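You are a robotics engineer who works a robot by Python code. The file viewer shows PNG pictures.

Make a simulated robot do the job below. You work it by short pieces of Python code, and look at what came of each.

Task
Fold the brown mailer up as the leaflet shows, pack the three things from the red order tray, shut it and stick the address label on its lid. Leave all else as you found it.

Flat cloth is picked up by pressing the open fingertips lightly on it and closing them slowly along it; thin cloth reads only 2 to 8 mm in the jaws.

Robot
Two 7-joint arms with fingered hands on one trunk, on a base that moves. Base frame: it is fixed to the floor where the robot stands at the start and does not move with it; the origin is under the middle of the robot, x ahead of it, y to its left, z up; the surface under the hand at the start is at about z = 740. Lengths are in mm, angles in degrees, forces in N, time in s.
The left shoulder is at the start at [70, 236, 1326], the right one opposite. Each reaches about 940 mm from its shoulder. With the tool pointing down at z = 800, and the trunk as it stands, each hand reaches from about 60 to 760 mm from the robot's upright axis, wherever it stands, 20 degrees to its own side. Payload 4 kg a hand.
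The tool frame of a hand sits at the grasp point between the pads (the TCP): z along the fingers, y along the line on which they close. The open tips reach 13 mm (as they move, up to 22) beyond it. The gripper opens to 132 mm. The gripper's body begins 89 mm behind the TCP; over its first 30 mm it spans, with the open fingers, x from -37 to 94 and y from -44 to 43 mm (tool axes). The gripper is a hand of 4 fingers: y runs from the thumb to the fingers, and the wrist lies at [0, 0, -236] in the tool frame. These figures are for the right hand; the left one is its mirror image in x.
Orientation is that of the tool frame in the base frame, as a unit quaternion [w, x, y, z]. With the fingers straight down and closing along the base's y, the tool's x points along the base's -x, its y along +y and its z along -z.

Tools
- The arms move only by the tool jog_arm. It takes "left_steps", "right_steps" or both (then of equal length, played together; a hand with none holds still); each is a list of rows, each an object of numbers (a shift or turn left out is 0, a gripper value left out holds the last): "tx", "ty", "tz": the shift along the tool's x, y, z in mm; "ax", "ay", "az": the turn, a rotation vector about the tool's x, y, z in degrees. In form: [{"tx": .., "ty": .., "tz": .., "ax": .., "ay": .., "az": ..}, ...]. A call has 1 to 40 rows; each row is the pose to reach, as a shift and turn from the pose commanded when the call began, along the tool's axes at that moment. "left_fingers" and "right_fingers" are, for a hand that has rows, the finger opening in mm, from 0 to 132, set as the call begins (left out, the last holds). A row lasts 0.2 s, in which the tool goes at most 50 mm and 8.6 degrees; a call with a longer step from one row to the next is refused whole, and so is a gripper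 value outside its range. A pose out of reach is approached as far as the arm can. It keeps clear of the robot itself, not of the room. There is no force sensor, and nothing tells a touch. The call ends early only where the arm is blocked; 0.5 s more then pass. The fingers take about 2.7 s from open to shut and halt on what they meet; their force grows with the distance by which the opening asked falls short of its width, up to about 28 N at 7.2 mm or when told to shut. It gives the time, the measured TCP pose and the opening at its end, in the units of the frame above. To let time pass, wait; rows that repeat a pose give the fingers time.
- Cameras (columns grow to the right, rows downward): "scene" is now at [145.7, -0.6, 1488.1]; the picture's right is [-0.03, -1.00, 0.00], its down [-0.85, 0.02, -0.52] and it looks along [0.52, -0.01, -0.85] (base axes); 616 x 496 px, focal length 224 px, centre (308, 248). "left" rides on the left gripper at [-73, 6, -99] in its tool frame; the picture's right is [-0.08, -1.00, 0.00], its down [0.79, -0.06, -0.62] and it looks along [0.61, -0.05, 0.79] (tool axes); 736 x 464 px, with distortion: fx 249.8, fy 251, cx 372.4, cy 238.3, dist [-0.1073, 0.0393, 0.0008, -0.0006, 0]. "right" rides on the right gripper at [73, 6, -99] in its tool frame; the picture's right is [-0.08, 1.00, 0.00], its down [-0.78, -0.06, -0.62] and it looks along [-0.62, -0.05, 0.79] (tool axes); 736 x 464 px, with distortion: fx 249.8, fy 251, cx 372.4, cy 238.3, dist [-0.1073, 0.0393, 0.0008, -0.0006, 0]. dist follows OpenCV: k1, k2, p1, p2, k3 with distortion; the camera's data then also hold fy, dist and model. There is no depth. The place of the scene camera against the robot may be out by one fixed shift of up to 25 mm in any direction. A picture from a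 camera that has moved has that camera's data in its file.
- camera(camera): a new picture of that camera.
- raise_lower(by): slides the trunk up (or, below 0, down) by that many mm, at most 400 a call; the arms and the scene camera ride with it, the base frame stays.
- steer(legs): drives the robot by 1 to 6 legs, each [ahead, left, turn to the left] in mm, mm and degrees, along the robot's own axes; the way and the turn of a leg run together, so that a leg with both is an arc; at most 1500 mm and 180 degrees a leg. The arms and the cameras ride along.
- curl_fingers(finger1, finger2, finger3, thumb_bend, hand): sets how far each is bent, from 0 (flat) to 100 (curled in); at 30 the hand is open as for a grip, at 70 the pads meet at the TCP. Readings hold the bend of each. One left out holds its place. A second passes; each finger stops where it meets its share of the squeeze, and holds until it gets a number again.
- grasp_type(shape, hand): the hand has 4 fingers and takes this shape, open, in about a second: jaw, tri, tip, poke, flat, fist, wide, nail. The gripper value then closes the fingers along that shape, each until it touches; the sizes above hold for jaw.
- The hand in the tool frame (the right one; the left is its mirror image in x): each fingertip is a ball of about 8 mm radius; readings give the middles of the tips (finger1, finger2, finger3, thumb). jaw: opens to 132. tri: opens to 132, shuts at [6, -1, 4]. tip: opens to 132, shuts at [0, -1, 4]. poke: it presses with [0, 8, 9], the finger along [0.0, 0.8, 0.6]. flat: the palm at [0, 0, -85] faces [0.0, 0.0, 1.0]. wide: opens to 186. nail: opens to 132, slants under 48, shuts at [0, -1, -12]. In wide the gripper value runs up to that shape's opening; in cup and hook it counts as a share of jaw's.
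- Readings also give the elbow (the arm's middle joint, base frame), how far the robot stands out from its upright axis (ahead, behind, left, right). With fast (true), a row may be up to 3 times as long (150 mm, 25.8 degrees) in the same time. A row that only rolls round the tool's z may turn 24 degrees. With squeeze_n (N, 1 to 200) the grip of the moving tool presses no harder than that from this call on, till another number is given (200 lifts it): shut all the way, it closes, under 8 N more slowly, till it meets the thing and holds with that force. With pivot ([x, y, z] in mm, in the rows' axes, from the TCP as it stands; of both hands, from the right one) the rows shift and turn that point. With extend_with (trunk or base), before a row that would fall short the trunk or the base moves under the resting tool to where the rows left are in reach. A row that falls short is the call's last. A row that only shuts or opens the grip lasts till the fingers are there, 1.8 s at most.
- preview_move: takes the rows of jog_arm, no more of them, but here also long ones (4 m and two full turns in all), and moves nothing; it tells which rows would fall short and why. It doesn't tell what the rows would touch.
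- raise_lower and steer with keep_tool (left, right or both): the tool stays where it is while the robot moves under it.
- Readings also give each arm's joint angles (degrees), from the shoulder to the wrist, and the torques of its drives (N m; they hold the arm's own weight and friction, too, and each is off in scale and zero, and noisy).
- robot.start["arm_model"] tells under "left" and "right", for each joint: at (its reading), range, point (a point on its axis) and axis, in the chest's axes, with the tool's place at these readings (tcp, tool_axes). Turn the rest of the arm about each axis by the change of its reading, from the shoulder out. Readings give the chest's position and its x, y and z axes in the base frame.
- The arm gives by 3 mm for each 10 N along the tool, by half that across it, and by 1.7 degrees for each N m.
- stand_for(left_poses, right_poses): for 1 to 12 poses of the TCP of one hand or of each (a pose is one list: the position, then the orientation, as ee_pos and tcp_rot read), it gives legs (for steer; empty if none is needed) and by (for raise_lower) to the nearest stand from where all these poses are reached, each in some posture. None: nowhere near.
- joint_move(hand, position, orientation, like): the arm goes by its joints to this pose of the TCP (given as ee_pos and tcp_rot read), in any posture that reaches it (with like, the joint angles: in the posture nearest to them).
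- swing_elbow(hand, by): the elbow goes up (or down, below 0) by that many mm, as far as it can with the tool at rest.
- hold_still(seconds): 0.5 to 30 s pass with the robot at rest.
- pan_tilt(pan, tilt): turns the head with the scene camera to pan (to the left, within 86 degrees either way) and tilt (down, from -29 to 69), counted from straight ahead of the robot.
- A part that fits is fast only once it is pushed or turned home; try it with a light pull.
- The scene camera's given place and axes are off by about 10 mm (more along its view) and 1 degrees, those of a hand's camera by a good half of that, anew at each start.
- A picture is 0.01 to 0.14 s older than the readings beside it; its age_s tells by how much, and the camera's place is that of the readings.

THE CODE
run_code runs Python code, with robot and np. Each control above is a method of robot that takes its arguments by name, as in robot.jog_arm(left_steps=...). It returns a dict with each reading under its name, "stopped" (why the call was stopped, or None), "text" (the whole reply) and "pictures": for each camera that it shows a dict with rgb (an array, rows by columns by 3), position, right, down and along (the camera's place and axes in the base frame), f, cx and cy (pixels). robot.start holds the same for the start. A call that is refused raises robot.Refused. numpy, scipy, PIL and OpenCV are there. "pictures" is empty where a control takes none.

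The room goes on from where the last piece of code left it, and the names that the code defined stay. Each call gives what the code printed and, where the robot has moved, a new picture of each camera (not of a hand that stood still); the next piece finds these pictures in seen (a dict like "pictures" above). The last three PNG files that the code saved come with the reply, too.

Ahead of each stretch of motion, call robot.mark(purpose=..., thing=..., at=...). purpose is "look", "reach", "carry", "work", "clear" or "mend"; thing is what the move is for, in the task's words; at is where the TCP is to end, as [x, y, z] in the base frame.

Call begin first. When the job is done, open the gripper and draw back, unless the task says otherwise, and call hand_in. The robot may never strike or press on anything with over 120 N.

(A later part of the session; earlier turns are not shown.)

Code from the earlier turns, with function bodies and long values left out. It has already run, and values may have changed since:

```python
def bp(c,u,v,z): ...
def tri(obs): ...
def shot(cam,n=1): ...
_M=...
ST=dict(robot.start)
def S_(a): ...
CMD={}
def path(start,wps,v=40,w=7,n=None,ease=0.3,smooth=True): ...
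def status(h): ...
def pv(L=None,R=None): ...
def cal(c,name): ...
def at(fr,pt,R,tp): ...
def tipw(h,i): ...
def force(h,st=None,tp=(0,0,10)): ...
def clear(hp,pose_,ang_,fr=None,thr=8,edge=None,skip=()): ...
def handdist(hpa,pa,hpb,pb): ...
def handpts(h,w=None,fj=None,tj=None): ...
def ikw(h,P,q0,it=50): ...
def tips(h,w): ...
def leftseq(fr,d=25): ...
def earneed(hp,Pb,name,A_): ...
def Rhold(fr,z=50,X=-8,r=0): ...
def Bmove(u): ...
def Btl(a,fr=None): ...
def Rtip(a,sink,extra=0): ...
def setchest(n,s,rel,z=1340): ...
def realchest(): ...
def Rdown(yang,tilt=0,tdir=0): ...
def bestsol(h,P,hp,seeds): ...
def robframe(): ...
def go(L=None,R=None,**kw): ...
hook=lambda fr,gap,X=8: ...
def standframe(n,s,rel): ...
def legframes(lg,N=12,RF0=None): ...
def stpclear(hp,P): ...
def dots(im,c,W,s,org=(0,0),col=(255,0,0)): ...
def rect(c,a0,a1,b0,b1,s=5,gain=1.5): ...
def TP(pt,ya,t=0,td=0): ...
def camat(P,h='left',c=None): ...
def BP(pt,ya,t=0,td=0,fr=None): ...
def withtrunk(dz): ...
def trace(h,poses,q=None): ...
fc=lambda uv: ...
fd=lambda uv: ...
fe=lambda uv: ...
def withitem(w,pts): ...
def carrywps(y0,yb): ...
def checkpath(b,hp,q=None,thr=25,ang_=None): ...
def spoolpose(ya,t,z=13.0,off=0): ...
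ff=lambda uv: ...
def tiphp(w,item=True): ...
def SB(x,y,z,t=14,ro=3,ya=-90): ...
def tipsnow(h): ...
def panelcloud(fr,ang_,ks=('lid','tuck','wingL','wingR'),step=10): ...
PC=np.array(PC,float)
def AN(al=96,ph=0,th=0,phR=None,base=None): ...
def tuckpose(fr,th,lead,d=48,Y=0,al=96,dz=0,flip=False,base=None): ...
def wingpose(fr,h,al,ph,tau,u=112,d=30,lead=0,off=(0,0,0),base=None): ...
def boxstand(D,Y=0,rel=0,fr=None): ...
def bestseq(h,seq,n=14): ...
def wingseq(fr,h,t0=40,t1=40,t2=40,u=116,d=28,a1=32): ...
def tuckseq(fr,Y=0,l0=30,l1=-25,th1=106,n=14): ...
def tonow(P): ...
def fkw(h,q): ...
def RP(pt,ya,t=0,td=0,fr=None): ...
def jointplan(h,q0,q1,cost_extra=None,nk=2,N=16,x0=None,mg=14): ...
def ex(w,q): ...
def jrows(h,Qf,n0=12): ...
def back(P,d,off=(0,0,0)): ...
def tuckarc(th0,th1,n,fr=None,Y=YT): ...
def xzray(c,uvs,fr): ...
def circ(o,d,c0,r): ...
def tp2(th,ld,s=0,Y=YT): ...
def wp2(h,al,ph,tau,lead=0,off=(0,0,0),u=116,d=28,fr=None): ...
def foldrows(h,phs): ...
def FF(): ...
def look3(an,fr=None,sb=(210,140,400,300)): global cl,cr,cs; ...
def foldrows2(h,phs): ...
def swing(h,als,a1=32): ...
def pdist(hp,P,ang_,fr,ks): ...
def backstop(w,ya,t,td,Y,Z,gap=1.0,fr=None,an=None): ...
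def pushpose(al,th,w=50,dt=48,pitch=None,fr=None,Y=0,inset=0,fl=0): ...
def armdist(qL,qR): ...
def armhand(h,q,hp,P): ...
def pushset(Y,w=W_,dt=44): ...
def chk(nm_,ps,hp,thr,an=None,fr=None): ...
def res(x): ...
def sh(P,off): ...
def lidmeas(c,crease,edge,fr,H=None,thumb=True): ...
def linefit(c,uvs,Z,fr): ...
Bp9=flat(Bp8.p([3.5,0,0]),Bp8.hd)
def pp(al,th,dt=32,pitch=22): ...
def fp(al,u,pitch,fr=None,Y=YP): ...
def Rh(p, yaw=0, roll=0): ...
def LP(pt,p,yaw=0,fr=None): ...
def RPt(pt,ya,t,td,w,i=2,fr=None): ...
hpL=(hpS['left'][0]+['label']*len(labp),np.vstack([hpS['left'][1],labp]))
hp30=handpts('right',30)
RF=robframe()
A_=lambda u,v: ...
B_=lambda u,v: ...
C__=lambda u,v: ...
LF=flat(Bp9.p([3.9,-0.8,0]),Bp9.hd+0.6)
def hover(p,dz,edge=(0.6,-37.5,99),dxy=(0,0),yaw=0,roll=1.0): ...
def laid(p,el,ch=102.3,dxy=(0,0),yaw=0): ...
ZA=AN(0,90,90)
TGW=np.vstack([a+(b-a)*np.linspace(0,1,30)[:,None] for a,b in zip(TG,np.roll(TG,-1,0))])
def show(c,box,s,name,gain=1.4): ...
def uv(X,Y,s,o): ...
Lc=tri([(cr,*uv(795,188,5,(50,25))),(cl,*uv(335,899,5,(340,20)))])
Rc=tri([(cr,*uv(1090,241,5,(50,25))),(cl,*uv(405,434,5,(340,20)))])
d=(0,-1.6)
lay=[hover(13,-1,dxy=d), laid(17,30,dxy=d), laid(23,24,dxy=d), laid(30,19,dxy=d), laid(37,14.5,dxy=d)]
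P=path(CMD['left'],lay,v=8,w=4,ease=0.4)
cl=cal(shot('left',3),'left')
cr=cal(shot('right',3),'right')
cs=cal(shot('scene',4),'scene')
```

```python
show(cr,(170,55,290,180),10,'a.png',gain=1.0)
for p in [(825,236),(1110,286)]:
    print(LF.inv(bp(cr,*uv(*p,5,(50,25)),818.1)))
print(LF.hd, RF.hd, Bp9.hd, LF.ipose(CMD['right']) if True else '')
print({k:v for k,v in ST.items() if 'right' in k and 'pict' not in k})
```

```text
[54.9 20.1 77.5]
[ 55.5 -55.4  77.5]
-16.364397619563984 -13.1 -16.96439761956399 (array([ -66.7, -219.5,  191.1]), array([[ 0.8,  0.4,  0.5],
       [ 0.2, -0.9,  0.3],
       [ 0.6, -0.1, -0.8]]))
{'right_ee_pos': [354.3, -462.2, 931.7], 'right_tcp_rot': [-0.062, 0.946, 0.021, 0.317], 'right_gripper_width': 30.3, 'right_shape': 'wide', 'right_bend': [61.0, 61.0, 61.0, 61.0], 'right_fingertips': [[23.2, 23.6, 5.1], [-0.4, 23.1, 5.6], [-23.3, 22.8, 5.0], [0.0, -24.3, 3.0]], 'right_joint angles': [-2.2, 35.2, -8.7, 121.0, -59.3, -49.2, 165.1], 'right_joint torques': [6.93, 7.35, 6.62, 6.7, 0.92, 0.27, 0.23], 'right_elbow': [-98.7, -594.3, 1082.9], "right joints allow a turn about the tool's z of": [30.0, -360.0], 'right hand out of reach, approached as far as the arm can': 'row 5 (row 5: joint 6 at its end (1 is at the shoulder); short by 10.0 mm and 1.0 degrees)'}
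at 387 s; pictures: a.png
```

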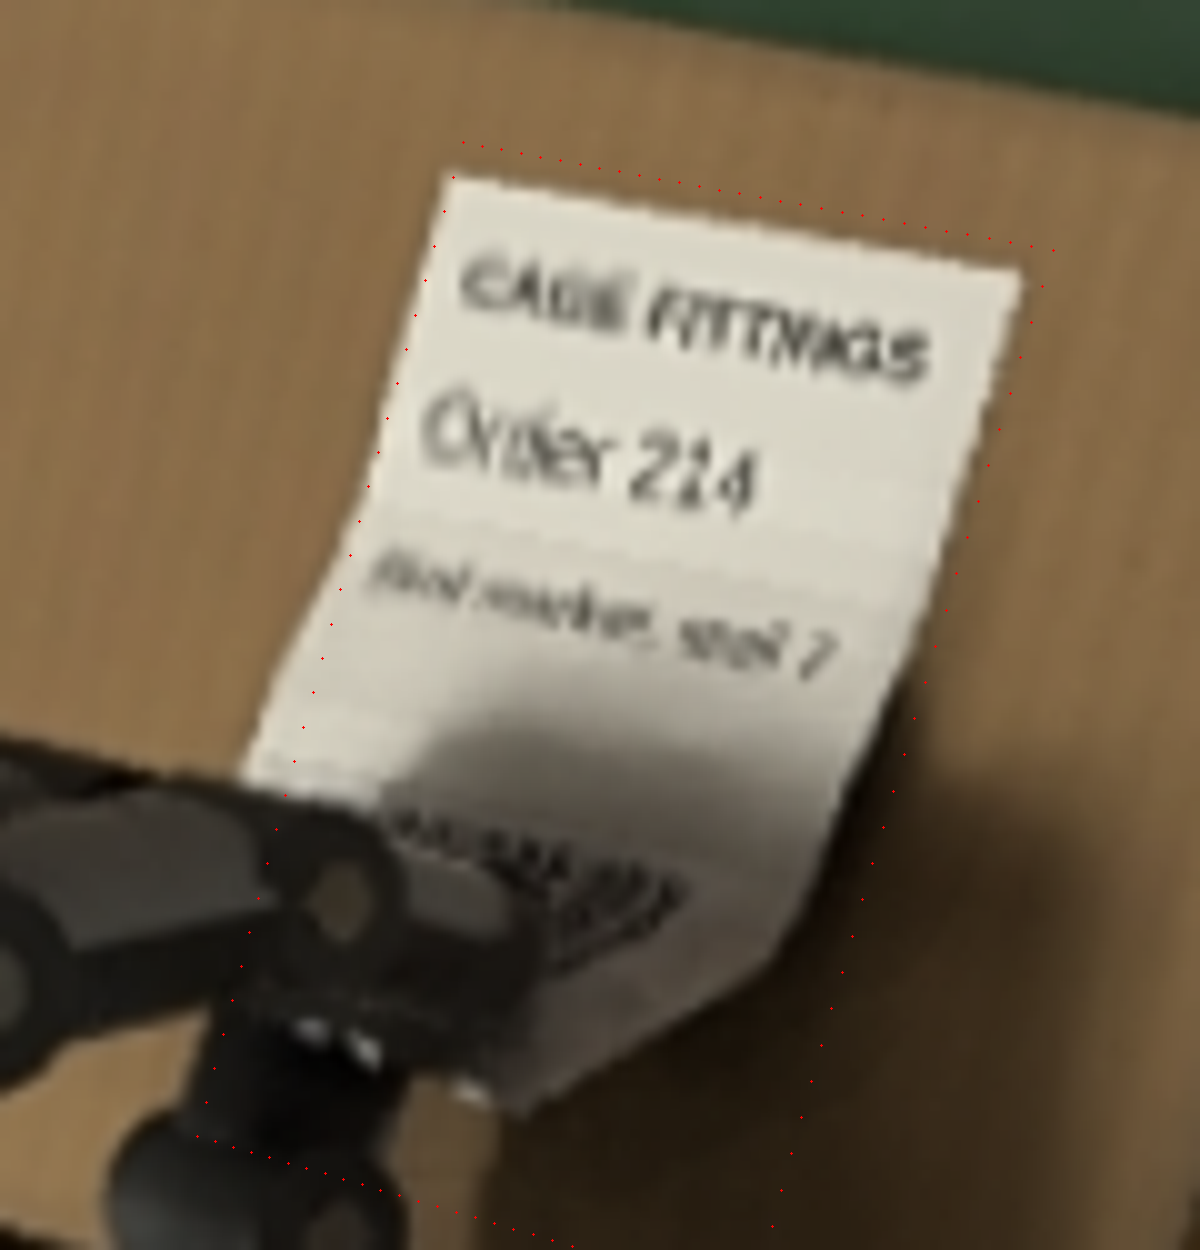

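```python
YC=-17.8
def zl(X): return 76.0+1.5*(X+76)/152
def Rp(X,Y,dz,ya=0,t=0,td=0): return RPt([X,Y,zl(X)+7.8+dz],ya,t,td,4,1,LF)
hp4=handpts('right',4)
wR=[LF.pose(np.array([10,-170,165.]),Rdown(-35,18,30)), Rp(42,YC-25,32,-5), Rp(46,YC,10)]
PR=path(CMD['right'],wR,v=[40,40,25],w=7)
print(len(PR),pv(None,PR))
qL=np.array(ST['left_joint angles']); q=np.array(ST['right_joint angles'])
for P_ in PR+[Rp(46,YC,-2)]:
    q,e,a=ikw('right',P_,q)
    print(LF.inv(P_[0]).round(0),q.round(0),round(e,1),handdist(hpL,CMD['left'],hp4,P_),armdist(qL,q),armhand('left',qL,hp4,P_),armhand('right',q,hpL,CMD['left']))
print(pv(None,PR+path(PR[-1],[Rp(46,YC,-2),Rp(-55,YC,-4),Rp(-55,YC+11,-4),Rp(50,YC+11,-2)],v=30)))
print(tips('right',4))
```

```text
15 every row is in reach
[ -57. -216.  190.] [  2.  26.  -3. 117. -72. -53. 162.] 0.0 cam/th.2 74 (176, 'wrist', 'wrist2') (151, 'wrist', 'th.2') (198, 'wrist', 'wrist')
[ -46. -212.  187.] [  8.  30. -10. 114. -73. -51. 165.] 0.0 cam/th.2 73 (177, 'wrist', 'wrist2') (155, 'wrist', 'th.2') (198, 'wrist', 'wrist')
[ -35. -206.  184.] [ 15.  34. -18. 110. -74. -49. 166.] 0.0 cam/th.2 71 (178, 'wrist', 'wrist2') (159, 'wrist', 'th.2') (197, 'wrist', 'wrist')
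[ -24. -199.  181.] [ 23.  37. -27. 106. -74. -47. 167.] 0.0 cam/th.2 70 (177, 'wrist2', 'wrist2') (163, 'wrist', 'th.2') (197, 'wrist', 'wrist')
[ -13. -191.  177.] [ 31.  38. -37. 102. -75. -44. 167.] 0.0 cam/th.2 69 (174, 'wrist2', 'wrist2') (166, 'wrist', 'th.2') (193, 'wrist', 'cam')
[  -2. -182.  172.] [ 40.  37. -46.  97. -75. -41. 166.] 0.0 cam/th.2 69 (171, 'wrist2', 'wrist2') (170, 'wrist', 'th.2') (188, 'wrist', 'cam')
[   8. -173.  166.] [ 47.  35. -55.  92. -75. -38. 164.] 0.0 cam/th.2 70 (167, 'wrist2', 'wrist2') (174, 'wrist', 'th.2') (183, 'wrist', 'cam')
[  16. -159.  161.] [ 54.  33. -64.  86. -75. -33. 162.] 0.0 cam/th.2 70 (165, 'wrist2', 'wrist2') (175, 'wrist', 'body') (180, 'wrist', 'cam')
[  20. -138.  154.] [ 60.  28. -71.  79. -75. -29. 159.] 0.0 f1.2/th.2 63 (158, 'wrist2', 'wrist2') (172, 'wrist', 'body') (174, 'wrist', 'body')
[  23. -111.  147.] [ 64.  22. -77.  71. -75. -25. 155.] 0.0 f1.2/th.2 41 (149, 'wrist2', 'wrist2') (166, 'wrist', 'body') (163, 'wrist', 'body')
[ 24. -84. 139.] [ 67.  15. -81.  62. -76. -22. 150.] 0.0 f1.2/th.2 22 (142, 'wrist2', 'wrist2') (163, 'wrist', 'body') (154, 'wrist', 'body')
[ 26. -60. 131.] [ 68.   7. -83.  52. -76. -20. 143.] 0.0 f1.1/th.2 10 (139, 'wrist2', 'wrist2') (162, 'wrist', 'body') (149, 'wrist', 'body')
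[ 28. -42. 122.] [ 68.  -1. -82.  37. -77. -20. 133.] 0.0 f1.1/th.2 9 (140, 'wrist2', 'wrist2') (166, 'wrist', 'body') (147, 'wrist', 'body')
[ 30. -28. 111.] [ 66.  -6. -74.  28. -76. -26. 123.] 0.0 f2.1/th.2 6 (137, 'wrist2', 'wrist2') (168, 'wrist', 'body') (140, 'wrist', 'f2.2')
[ 32. -18. 100.] [ 60.  -8. -50.  23. -70. -50. 104.] 0.0 f2.1/th.2 2 (135, 'wrist2', 'wrist2') (171, 'wrist', 'body') (130, 'wrist', 'f2.2')
[ 32. -18.  88.] [ 51.  -8. -31.  30. -61. -68.  88.] 0.0 f2.0/th.2 -0 (123, 'wrist', 'fore') (172, 'wrist', 'body') (119, 'wrist', 'f2.2')
every row is in reach
[[ 23.   14.5   5.1]
 [  0.   14.5   5.1]
 [-23.   14.5   5.1]
 [  0.  -15.2   3.1]]
at 387 s; pictures: scene
```

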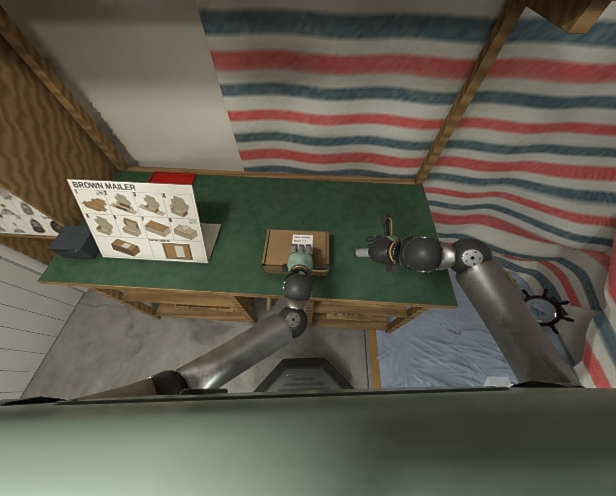

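```python
def Rq(X,Y,dz,ya,t): return RPt([X,Y,zl(X)+7.8+dz],ya,t,ya+180,14,1,LF)
hp14=handpts('right',14)
for ya in (-90,-75,-60,-45,-30):
  for t in (10,20,30):
    X=50-23*abs(S_(ya))
    end=Rq(X,YC,-2,ya,t)
    PR=path(CMD['right'],[Rq(X,YC-40,40,ya,t),Rq(X,YC,10,ya,t),end],v=40,w=7)
    q=np.array(ST['right_joint angles']); mx=0
    for P_ in PR:
        q,e,a=ikw('right',P_,q); mx=max(mx,e)
    print(ya,t,round(X),q.round(0),round(mx,1),handdist(hpL,CMD['left'],hp14,end),'| thumb z',(LF.inv(end[0]+end[1]@tips('right',14)[3])[2]-zl(X)-7.8).round(1), pv(None,PR)[:80])
print(_M['right']['rng'])
```

```text
-90 10 27 [ 30. -17.  -9.  57.  11. -86.  99.] 15.6 label/f3.0 16 | thumb z 5.5 right hand would fall short: row 2, 3, 4, 5, 6, 7, 8 (row 2: joint 5, 7 at its e
-90 20 27 [ 28. -19.   5.  61. -13. -86. 110.] 21.1 label/f3.0 16 | thumb z 10.7 right hand would fall short: row 2, 3, 4, 5, 6, 7, 8 (row 2: joint 5, 7 at its e
-90 30 27 [ 30. -18.  19.  56. -42. -82. 126.] 24.8 label/f3.0 16 | thumb z 15.6 right hand would fall short: row 2, 3, 4, 5, 6, 7, 8, 9 (row 2: joint 5, 7 at it
-75 10 28 [ 33. -15.  -6.  53. -19. -88. 110.] 26.2 label/f3.0tip 17 | thumb z 5.5 right hand would fall short: row 2, 3, 4, 5, 6, 7, 8, 9 (row 2: joint 5, 7 at it
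-75 20 28 [ 36. -14.   8.  47. -42. -85. 123.] 32.2 label/f3.0tip 17 | thumb z 10.7 right hand would fall short: row 2, 3, 4, 5, 6, 7, 8, 9 (row 2: joint 5, 7 at it
-75 30 28 [ 41. -12.  18.  37. -54. -80. 127.] 31.2 label/f3.0tip 17 | thumb z 15.6 right hand would fall short: row 2, 3, 4, 5, 6, 7, 8, 9, 10 (row 2: joint 5, 7 a
-60 10 30 [ 41. -12.  -6.  41. -44. -84. 120.] 32.0 label/f3.0tip 23 | thumb z 5.5 right hand would fall short: row 2, 3, 4, 5, 6, 7, 8, 9 (row 2: joint 5, 7 at it
-60 20 30 [ 45. -11.   5.  31. -49. -80. 117.] 29.3 label/f3.0tip 23 | thumb z 10.7 right hand would fall short: row 2, 3, 4, 5, 6, 7, 8, 9, 10 (row 2: joint 5, 7 a
-60 30 30 [  74.  -15. -106.    5.  -69.   40.  169.] 92.7 label/f3.0tip 23 | thumb z 15.6 right hand would fall short: row 2, 3, 4, 5, 6, 7, 8, 9, 10 (row 2: joint 5, 7 a
-45 10 34 [ 46. -11.  -8.  31. -49. -80. 111.] 22.3 f3.1/th.2 17 | thumb z 5.5 right hand would fall short: row 3, 4, 5, 6, 7, 8, 9 (row 3: joint 5, 7 at its e
-45 20 34 [  78.  -13. -109.   18.  -67.   30.  169.] 96.6 f3.1/th.1 23 | thumb z 10.7 right hand would fall short: row 3, 4, 5, 6, 7, 8, 9, 10 (row 3: joint 5, 7 at i
-45 30 34 [  81.  -12. -115.   19.  -64.   46.  169.] 137.2 f3.1/th.1 30 | thumb z 15.6 right hand would fall short: row 3, 4, 5, 6, 7, 8, 9, 10, 11, 12 (row 3: joint 5
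-30 10 38 [  76.  -15. -128.   19.  -61.   35.  169.] 35.2 f3.1/th.2 9 | thumb z 5.5 right hand would fall short: row 4, 5, 12 (row 4: joint 5, 7 at its end (1 is at
-30 20 38 [  68.  -19. -144.    6.  -58.   58.  169.] 21.6 f3.1/th.1 20 | thumb z 10.7 right hand would fall short: row 4, 10, 11, 12, 13 (row 4: joint 5, 7 at its end
-30 30 38 [  69.  -15. -144.    8.  -56.   67.  169.] 37.6 f3.1/th.1 30 | thumb z 15.6 right hand would fall short: row 11, 12, 13 (row 11: joint 3, 7 at its end (1 is
[[ -66.  170.]
 [ -23.  147.]
 [-147.  147.]
 [   2.  144.]
 [ -84.   84.]
 [-115.  115.]
 [-172.  172.]]
at 387 s; pictures: scene
```

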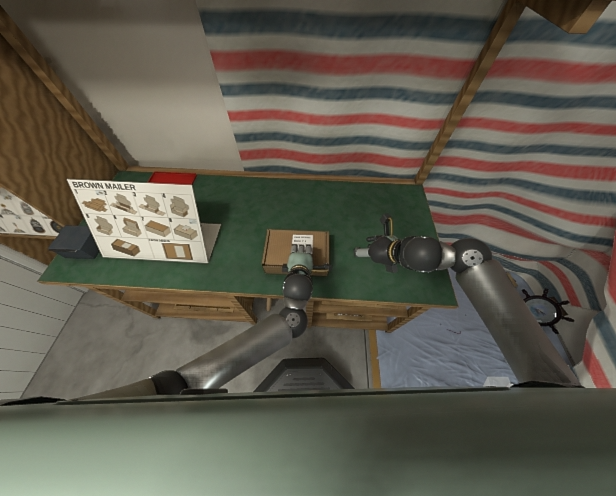

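```python
res=[]
T14=tips('right',14)
for ya in (-70,-60,-50,-40,-30,-15):
  for t in (10,15,20,25,30):
    for td in (0,20,40,60,80):
      Rm=Rdown(ya,t,td); zz=(T14@Rm.T)[:,2]; i=int(zz.argmin())
      end=RPt([45,YC,zl(45)+5.8],ya,t,td,14,i,LF)
      w=[RPt([42,YC-45,zl(45)+48],ya,t,td,14,i,LF),RPt([45,YC,zl(45)+18],ya,t,td,14,i,LF),end]
      PR=path(CMD['right'],w,v=40,w=7)
      q=np.array(ST['right_joint angles']); mx=0; mg=999
      for P_ in PR:
        q,e,a=ikw('right',P_,q,it=20); mx=max(mx,e); rr=_M['right']['rng']; mg=min(mg,np.minimum(q-rr[:,0],rr[:,1]-q).min())
      hd=handdist(hpL,CMD['left'],hp14,end)
      if mx<1: res.append((int(hd.split()[-1]),ya,t,td,i,np.sort(zz-zz.min()).round(1).tolist(),q.round(0).tolist(),round(mg),hd))
res.sort(key=lambda r:-r[0])
for r_ in res[:40]: print(r_)
```

```text
(49, -60, 25, 80, 2, [0.0, 6.2, 12.5, 18.3], [38.0, -7.0, -4.0, 45.0, -55.0, -65.0, 125.0], 3, 'label/f3.0tip 49')
(47, -60, 30, 80, 2, [0.0, 7.4, 14.8, 21.2], [38.0, -5.0, -4.0, 45.0, -60.0, -58.0, 127.0], 3, 'f1.2/body 47')
(41, -50, 20, 80, 2, [0.0, 6.0, 12.1, 14.9], [42.0, -5.0, -14.0, 42.0, -58.0, -62.0, 124.0], 3, 'f3.1/th.2 41')
(39, -50, 25, 80, 2, [0.0, 7.4, 14.9, 17.8], [41.0, -3.0, -14.0, 44.0, -61.0, -56.0, 127.0], 4, 'f3.1/th.2 39')
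(37, -60, 20, 60, 2, [0.0, 6.8, 13.6, 14.1], [31.0, -8.0, -11.0, 57.0, -41.0, -71.0, 117.0], 3, 'f1.2/block 37')
(37, -50, 15, 60, 2, [0.0, 5.6, 10.3, 11.2], [37.0, -7.0, -17.0, 51.0, -46.0, -70.0, 118.0], 3, 'f3.2/body 37')
(37, -50, 30, 80, 2, [0.0, 8.8, 17.6, 20.7], [40.0, -0.0, -16.0, 45.0, -63.0, -49.0, 129.0], 6, 'f3.1/th.2 37')
(35, -60, 15, 40, 2, [0.0, 5.9, 9.2, 11.7], [32.0, -8.0, -20.0, 58.0, -31.0, -74.0, 115.0], 3, 'f3.2/body 35')
(32, -70, 25, 60, 2, [0.0, 7.4, 14.9, 17.8], [28.0, -9.0, -6.0, 62.0, -38.0, -69.0, 120.0], 4, 'f1.2/block 32')
(32, -60, 25, 60, 2, [0.0, 8.4, 16.8, 16.9], [29.0, -7.0, -9.0, 61.0, -43.0, -67.0, 117.0], 5, 'f1.2/block 32')
(32, -50, 20, 60, 2, [0.0, 7.4, 13.0, 14.8], [33.0, -6.0, -14.0, 57.0, -46.0, -68.0, 115.0], 4, 'f2.2/body 32')
(32, -40, 15, 80, 2, [0.0, 5.2, 10.3, 11.2], [48.0, -4.0, -27.0, 37.0, -61.0, -57.0, 125.0], 3, 'f3.1/th.2 32')
(31, -70, 15, 20, 2, [0.0, 6.0, 7.9, 11.9], [31.0, -9.0, -25.0, 60.0, -13.0, -76.0, 113.0], 4, 'f2.2/block 31')
(30, -70, 15, 0, 2, [0.0, 4.7, 5.6, 11.2], [32.0, -9.0, -32.0, 58.0, -6.0, -78.0, 111.0], 4, 'f3.2/block 30')
(30, -60, 15, 20, 2, [0.0, 5.9, 6.4, 11.7], [31.0, -7.0, -27.0, 60.0, -21.0, -75.0, 112.0], 3, 'f3.2/body 30')
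(29, -60, 15, 0, 2, [0.0, 3.0, 5.2, 10.3], [33.0, -8.0, -33.0, 58.0, -13.0, -77.0, 109.0], 4, 'f2.2/block 29')
(29, -40, 15, 60, 2, [0.0, 5.9, 9.2, 11.7], [39.0, -5.0, -22.0, 50.0, -53.0, -67.0, 117.0], 4, 'f3.1/th.2 29')
(29, -40, 20, 80, 2, [0.0, 6.8, 13.6, 14.1], [45.0, -2.0, -26.0, 41.0, -63.0, -52.0, 126.0], 4, 'f3.1/th.2 29')
(28, -70, 20, 40, 2, [0.0, 7.4, 13.0, 14.8], [27.0, -8.0, -17.0, 65.0, -22.0, -72.0, 115.0], 4, 'f1.2/block 28')
(28, -70, 30, 60, 2, [0.0, 8.8, 17.6, 20.7], [25.0, -8.0, -3.0, 64.0, -42.0, -65.0, 121.0], 7, 'f1.2/block 28')
(28, -60, 30, 60, 2, [0.0, 10.0, 19.6, 19.9], [26.0, -6.0, -7.0, 64.0, -46.0, -62.0, 118.0], 8, 'f1.2/block 28')
(28, -50, 15, 40, 2, [0.0, 6.0, 7.9, 11.9], [33.0, -6.0, -22.0, 58.0, -37.0, -73.0, 113.0], 3, 'f3.2/body 28')
(27, -50, 25, 60, 2, [0.0, 9.1, 15.5, 18.3], [30.0, -5.0, -13.0, 61.0, -48.0, -64.0, 115.0], 7, 'f2.2/body 27')
(27, -40, 25, 80, 2, [0.0, 8.4, 16.8, 16.9], [44.0, 1.0, -27.0, 44.0, -64.0, -46.0, 127.0], 6, 'f3.1/th.2 27')
(26, -60, 20, 40, 2, [0.0, 7.7, 11.5, 15.5], [28.0, -6.0, -20.0, 64.0, -29.0, -71.0, 113.0], 5, 'f1.2/block 26')
(26, -40, 30, 80, 2, [0.0, 10.0, 19.6, 19.9], [42.0, 4.0, -28.0, 46.0, -65.0, -39.0, 128.0], 8, 'f3.1/th.2 26')
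(25, -40, 20, 60, 2, [0.0, 7.7, 11.5, 15.5], [35.0, -3.0, -20.0, 56.0, -52.0, -64.0, 115.0], 6, 'f3.1/th.2 25')
(25, -30, 10, 0, 3, [0.0, 0.8, 2.8, 4.8], [44.0, -3.0, -35.0, 46.0, -51.0, -70.0, 114.0], 3, 'f3.0/th.2 25')
(24, -40, 15, 0, 3, [0.0, 0.5, 4.4, 8.2], [35.0, -2.0, -33.0, 60.0, -34.0, -75.0, 108.0], 3, 'f2.1/body 24')
(23, -50, 15, 20, 2, [0.0, 4.7, 5.6, 11.2], [32.0, -6.0, -28.0, 60.0, -28.0, -75.0, 110.0], 3, 'f3.2/body 23')
(23, -40, 15, 40, 2, [0.0, 5.9, 6.4, 11.7], [34.0, -5.0, -24.0, 57.0, -42.0, -71.0, 110.0], 3, 'f3.2/body 23')
(23, -30, 10, 80, 2, [0.0, 3.8, 7.5, 7.6], [54.0, -6.0, -40.0, 29.0, -64.0, -50.0, 125.0], 3, 'f3.1/th.2 23')
(23, -15, 10, 0, 3, [0.0, 2.3, 3.4, 4.4], [52.0, -2.0, -49.0, 39.0, -60.0, -57.0, 114.0], 5, 'f3.0/th.2 23')
(23, -15, 10, 20, 3, [0.0, 0.3, 2.5, 4.8], [51.0, -1.0, -48.0, 41.0, -61.0, -53.0, 115.0], 7, 'f2.0/th.2 23')
(22, -50, 15, 0, 2, [0.0, 1.2, 4.6, 9.1], [34.0, -6.0, -34.0, 57.0, -22.0, -77.0, 109.0], 3, 'f3.2/body 22')
(22, -50, 20, 40, 2, [0.0, 7.9, 9.7, 15.7], [29.0, -5.0, -22.0, 64.0, -34.0, -70.0, 110.0], 5, 'f3.2/body 22')
(22, -50, 30, 60, 2, [0.0, 10.8, 17.9, 21.6], [27.0, -3.0, -12.0, 64.0, -49.0, -59.0, 116.0], 9, 'f2.2/body 22')
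(22, -30, 15, 0, 3, [0.0, 2.2, 5.2, 8.2], [37.0, -1.0, -35.0, 57.0, -40.0, -73.0, 104.0], 3, 'f3.0/th.2 22')
(21, -70, 20, 20, 2, [0.0, 7.9, 9.7, 15.7], [27.0, -6.0, -28.0, 66.0, -10.0, -73.0, 112.0], 7, 'f2.2/block 21')
(21, -40, 25, 60, 2, [0.0, 9.6, 13.7, 19.1], [31.0, -2.0, -19.0, 61.0, -52.0, -60.0, 114.0], 8, 'f3.1/th.2 21')
at 387 s; pictures: none, as the robot has not moved
```

```python
TW=np.array([[23,23.2,5.2],[0,23.2,5.2],[-23,23.2,5.2],[0,-24.3,3.0]])
def Rw(X,Y,dz,ya,t,td,i=1): return at(LF,[X,Y,zl(X)+7.8+dz],Rdown(ya,t,td),TW[i])
HO=(-50,26,75)
w=[Rw(15,-165,75,-52,28,50,2),Rw(42,YC-45,38,*HO,2),Rw(45,YC,6,*HO,2)]
PR=path(CMD['right'],w,v=[35,40,25],w=7,ease=0.4)
print(len(PR),pv(None,PR+[Rw(45,YC,-2,*HO,2)]))
q=np.array(ST['right_joint angles'])
for P_ in PR:
    q,e,a=ikw('right',P_,q)
    print(LF.inv(P_[0]).round(0),q.round(0),round(e,1),handdist(hpL,CMD['left'],hp30,P_),armdist(qL,q),clear(hp30,P_,ZA,Bp9,thr=15))
```

```text
11 every row is in reach
[ -50. -209.  191.] [  3.  26.  -3. 115. -72. -52. 163.] 0.0 cam/th.1 71 (175, 'wrist', 'wrist2') 
[ -31. -194.  189.] [ 11.  28. -10. 110. -74. -50. 165.] 0.0 cam/th.2 68 (176, 'wrist', 'wrist2') 
[ -12. -175.  185.] [ 19.  29. -18. 103. -75. -47. 166.] 0.0 cam/th.2 68 (173, 'wrist2', 'wrist2') 
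[   6. -152.  180.] [ 27.  29. -26.  96. -75. -43. 165.] 0.0 cam/th.2 71 (170, 'wrist2', 'wrist2') 
[  21. -125.  174.] [ 34.  26. -31.  87. -76. -41. 164.] 0.0 f1.2/th.1 61 (167, 'wrist2', 'wrist2') 
[ 33. -90. 164.] [ 37.  18. -29.  77. -77. -43. 159.] 0.0 f1.2/th.1 46 (159, 'wrist2', 'wrist2') 
[ 40. -55. 150.] [ 38.   9. -22.  66. -78. -49. 151.] 0.0 f1.2/th.1 44 (153, 'wrist2', 'wrist2') 
[ 44. -30. 138.] [ 36.  -2.  -6.  58. -75. -64. 135.] 0.0 f2.2/th.2 43 (139, 'wrist', 'fore') 
[ 46. -12. 128.] [ 33.  -9.   3.  58. -62. -73. 118.] 0.0 f3.1/th.2 40 (100, 'wrist', 'fore') 
[ 47.   1. 118.] [ 32.  -9.   1.  57. -57. -71. 114.] 0.0 f3.1/th.2 39 (92, 'wrist', 'fore') lid:f3.0tip 13-
[ 46.   9. 110.] [ 33.  -9.  -2.  55. -54. -69. 113.] 0.0 f3.1/th.2 38 (90, 'wrist', 'fore') lid:f3.0tip 5-
at 387 s; pictures: scene
```

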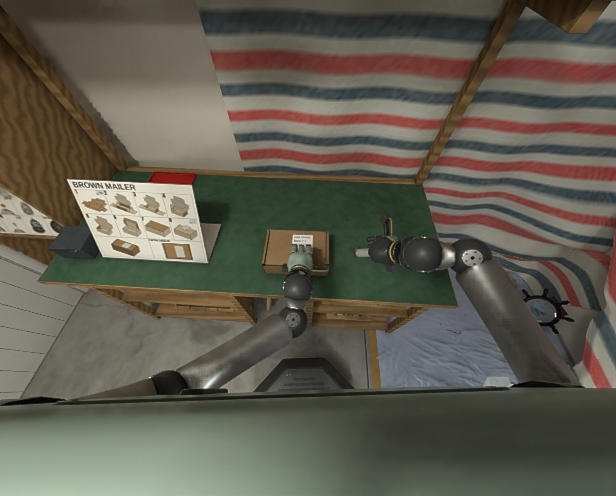

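```python
robot.mark(purpose='reach',thing='address label',at=[float(x) for x in PR[-1][0]])
r=go(None,PR); status('left')
def tl(h): return [np.round(LF.inv(tipw(h,i))-[0,0,7.8],1).tolist() for i in range(4)]
print(tl('right'))
f0={h:force(h)[0] for h in ('left','right')}
def look(a=(255,222,340,282)):
    global cl,cr,cs
    cl=cal(shot('left',2),'left'); cr=cal(shot('right',2),'right'); cs=cal(shot('scene',3),'scene')
    show(cl,(200,0,560,300),3,'a.png',gain=1.5); show(cr,(0,0,736,464),2,'b.png',gain=1.3); show(cs,a,12,'c.png',gain=1.1)
look()
```

```text
right pos [ 528.9 -272.6  849.4] err [ 2.   1.9 -1. ] rot err [-0.1 -0.3  0.2] w 30.3 q [ 43.   4. -34.  52. -65. -42. 145.]
left pos [ 431.6 -277.6  848.7] err [-0.4  1.5  1.5] rot err [ 0.2  0.  -0.1] w 12.2 q [  6.   8. -60.  92.  50. -43.   8.]
[[81.0, 10.3, 99.0], [63.3, -2.4, 90.1], [46.1, -15.4, 82.4], [31.9, 30.2, 104.3]]
at 389 s; pictures: scene, right, a.png, b.png, c.png
```

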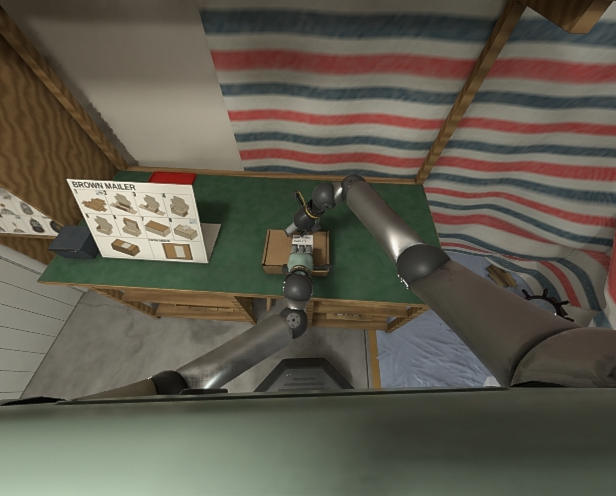

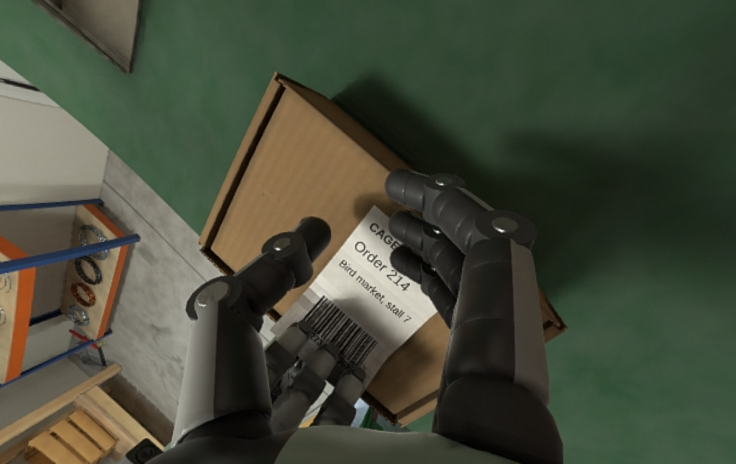

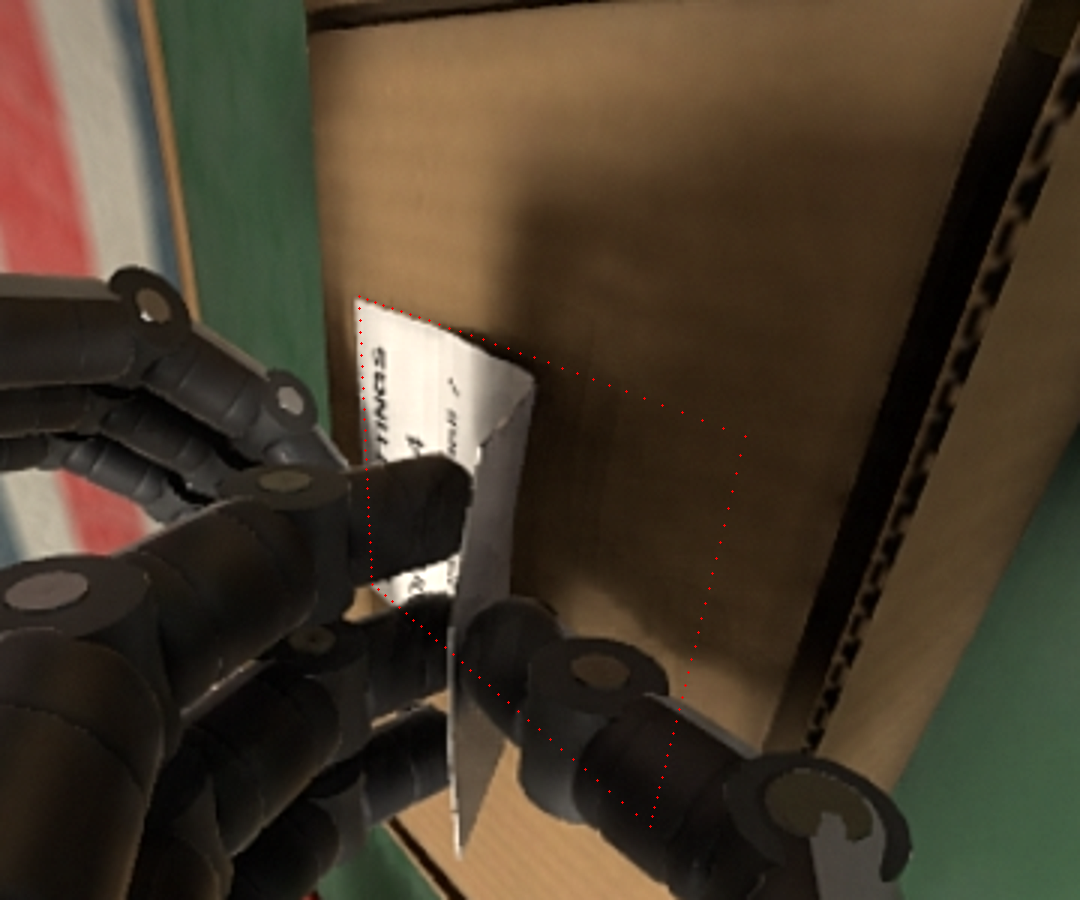

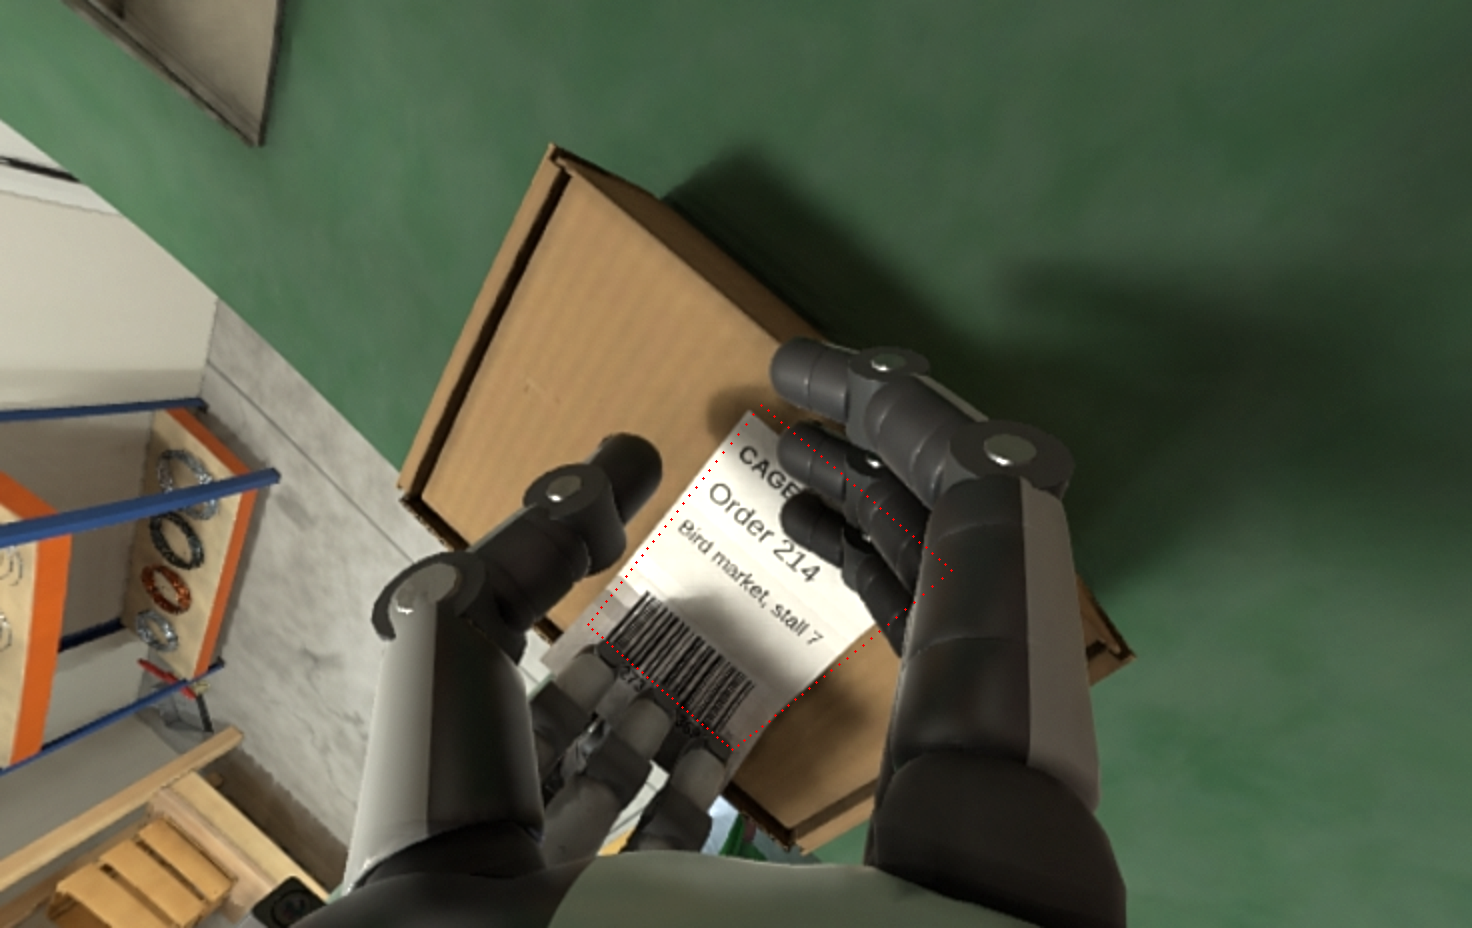

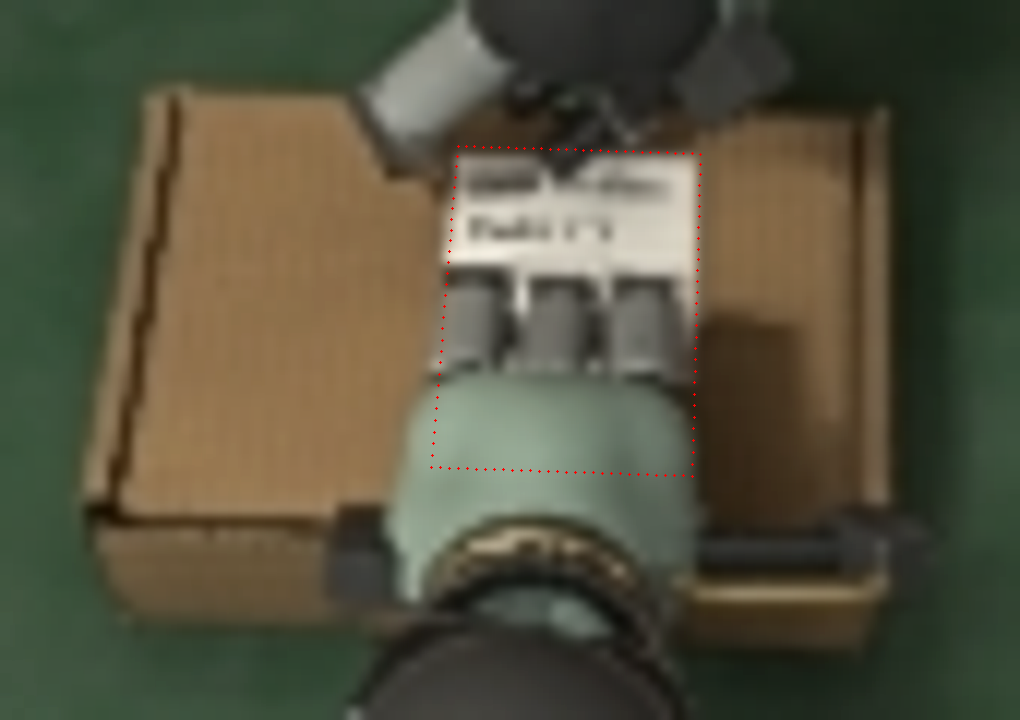

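```python
P=path(CMD['right'],[Rw(44,YC-1,-2.5,*HO,2)],v=4,ease=0.3)
robot.mark(purpose='work',thing='address label',at=[float(x) for x in P[-1][0]])
r=go(None,P); print(tl('right')); print(FF()); print(ST['right_fingertips'])
look()
```

```text
right pos [ 528.1 -274.6  845.2] err [2.4 0.5 3.3] rot err [-0.2 -0.3  0.1] w 30.3 q [ 43.   5. -34.  52. -64. -41. 144.]
[[80.8, 8.1, 94.8], [63.1, -4.6, 85.9], [44.5, -16.4, 79.5], [31.7, 28.1, 100.1]]
{'left': [-1.1, 0.8, 0.5], 'right': [2.1, 0.2, 4.4]}
[[23.2, 23.6, 5.1], [-0.4, 23.1, 5.6], [-23.1, 20.8, 4.2], [0.0, -24.3, 3.0]]
at 390 s; pictures: scene, right, a.png, b.png, c.png
```

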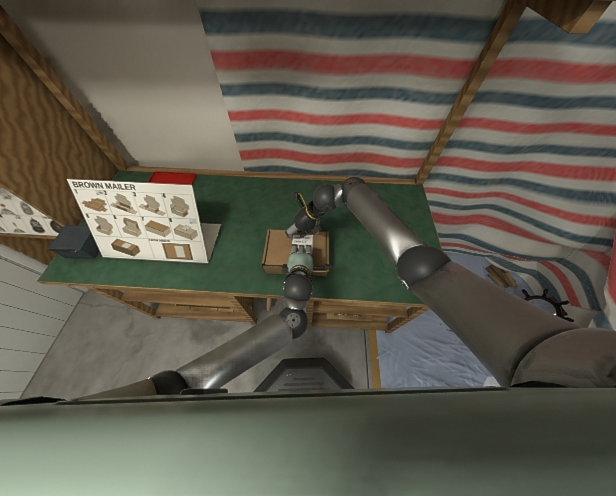

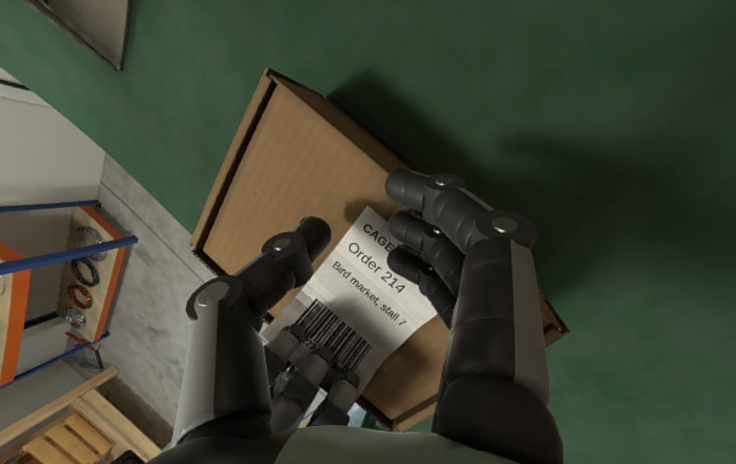

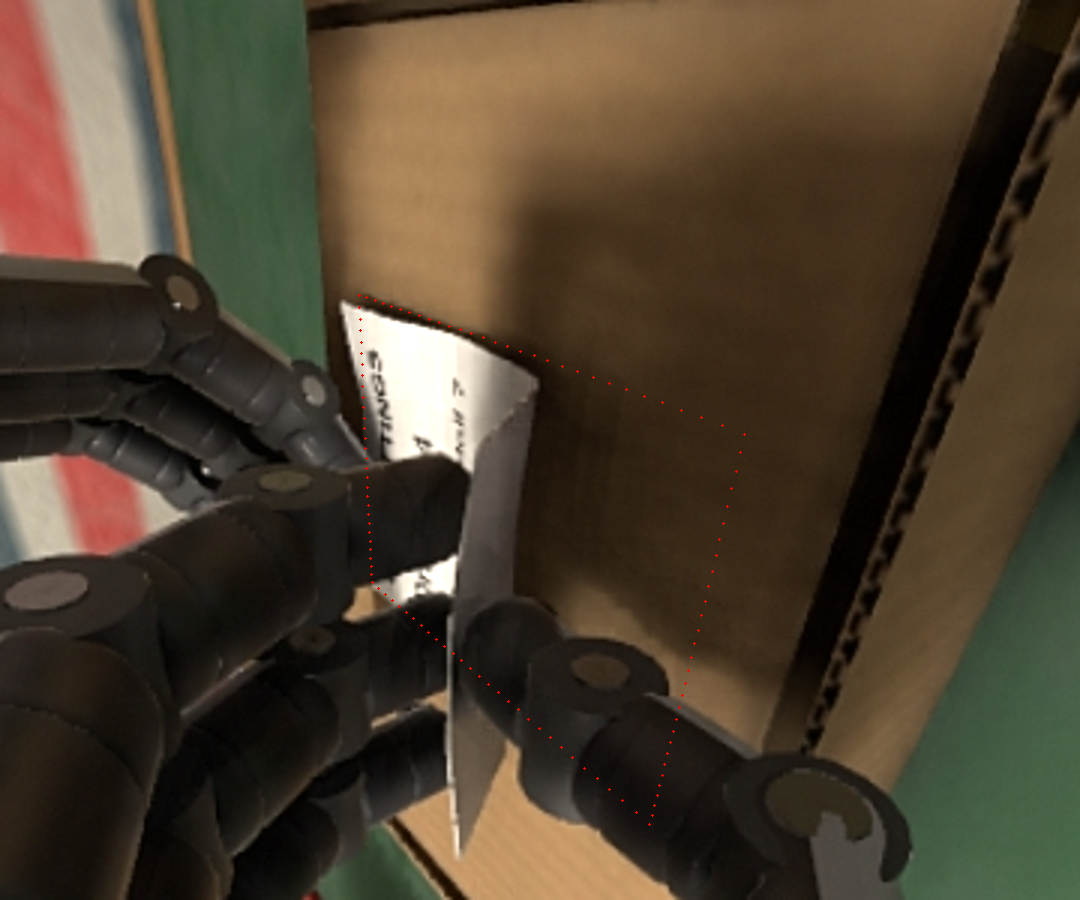

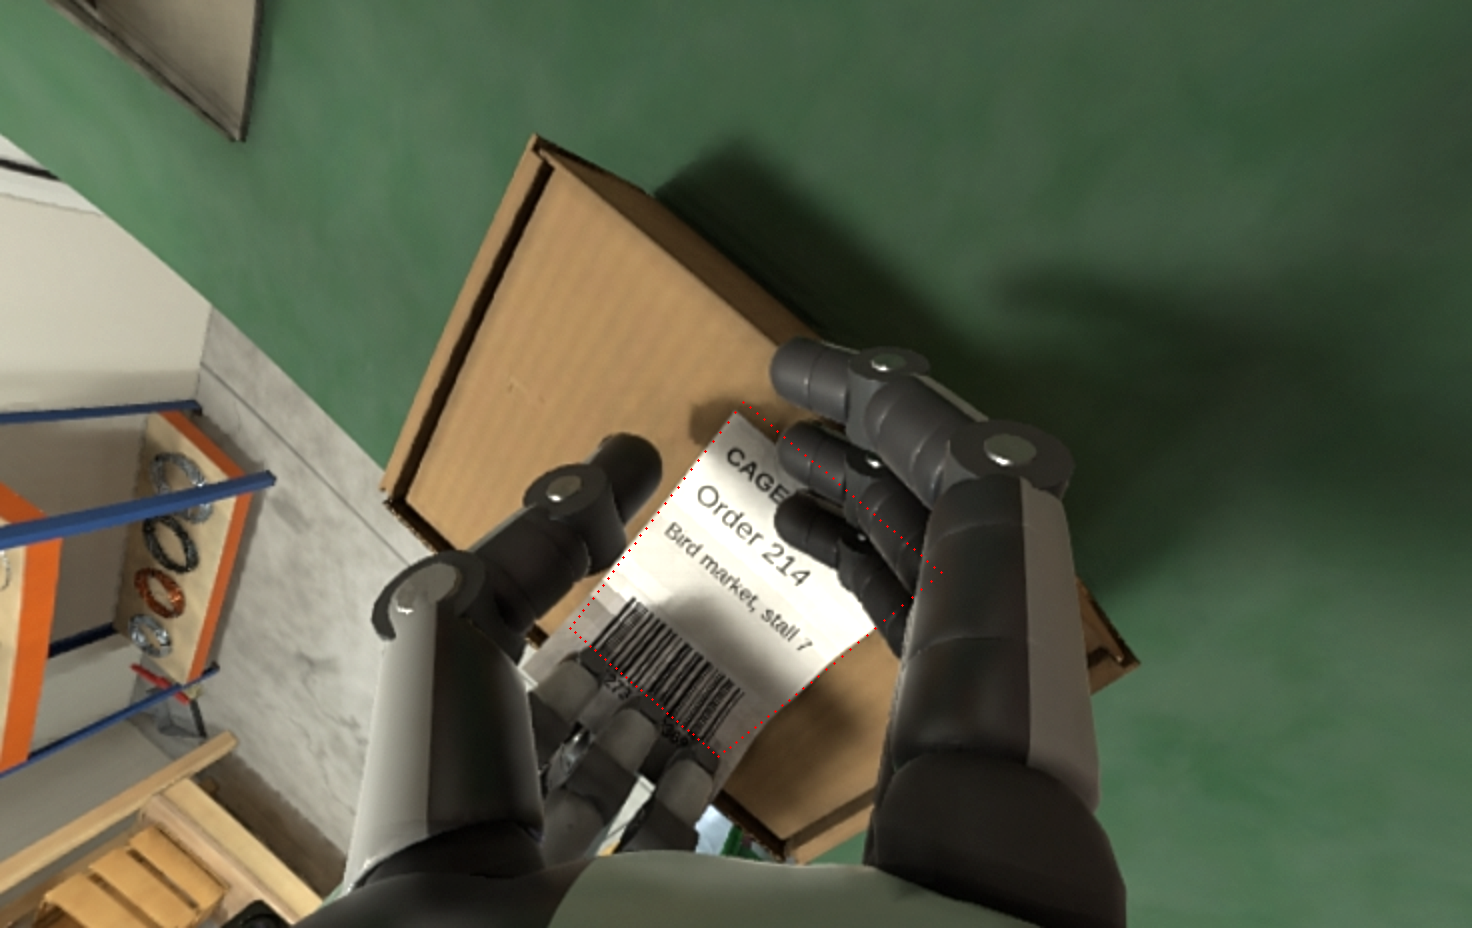

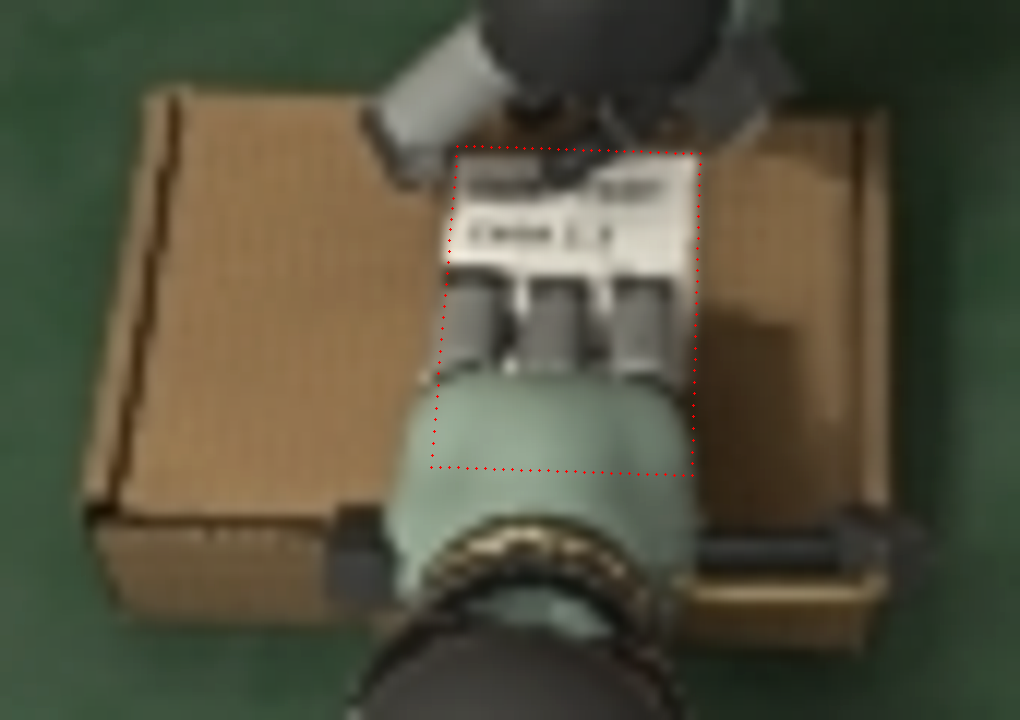

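```python
cl=cal(shot('left',5),'left'); cr=cal(shot('right',5),'right')
show(cl,(290,80,400,220),9,'a.png',gain=1.15); show(cr,(250,180,470,410),5,'b.png',gain=1.15)
```

```text
at 390 s; pictures: a.png, b.png
```

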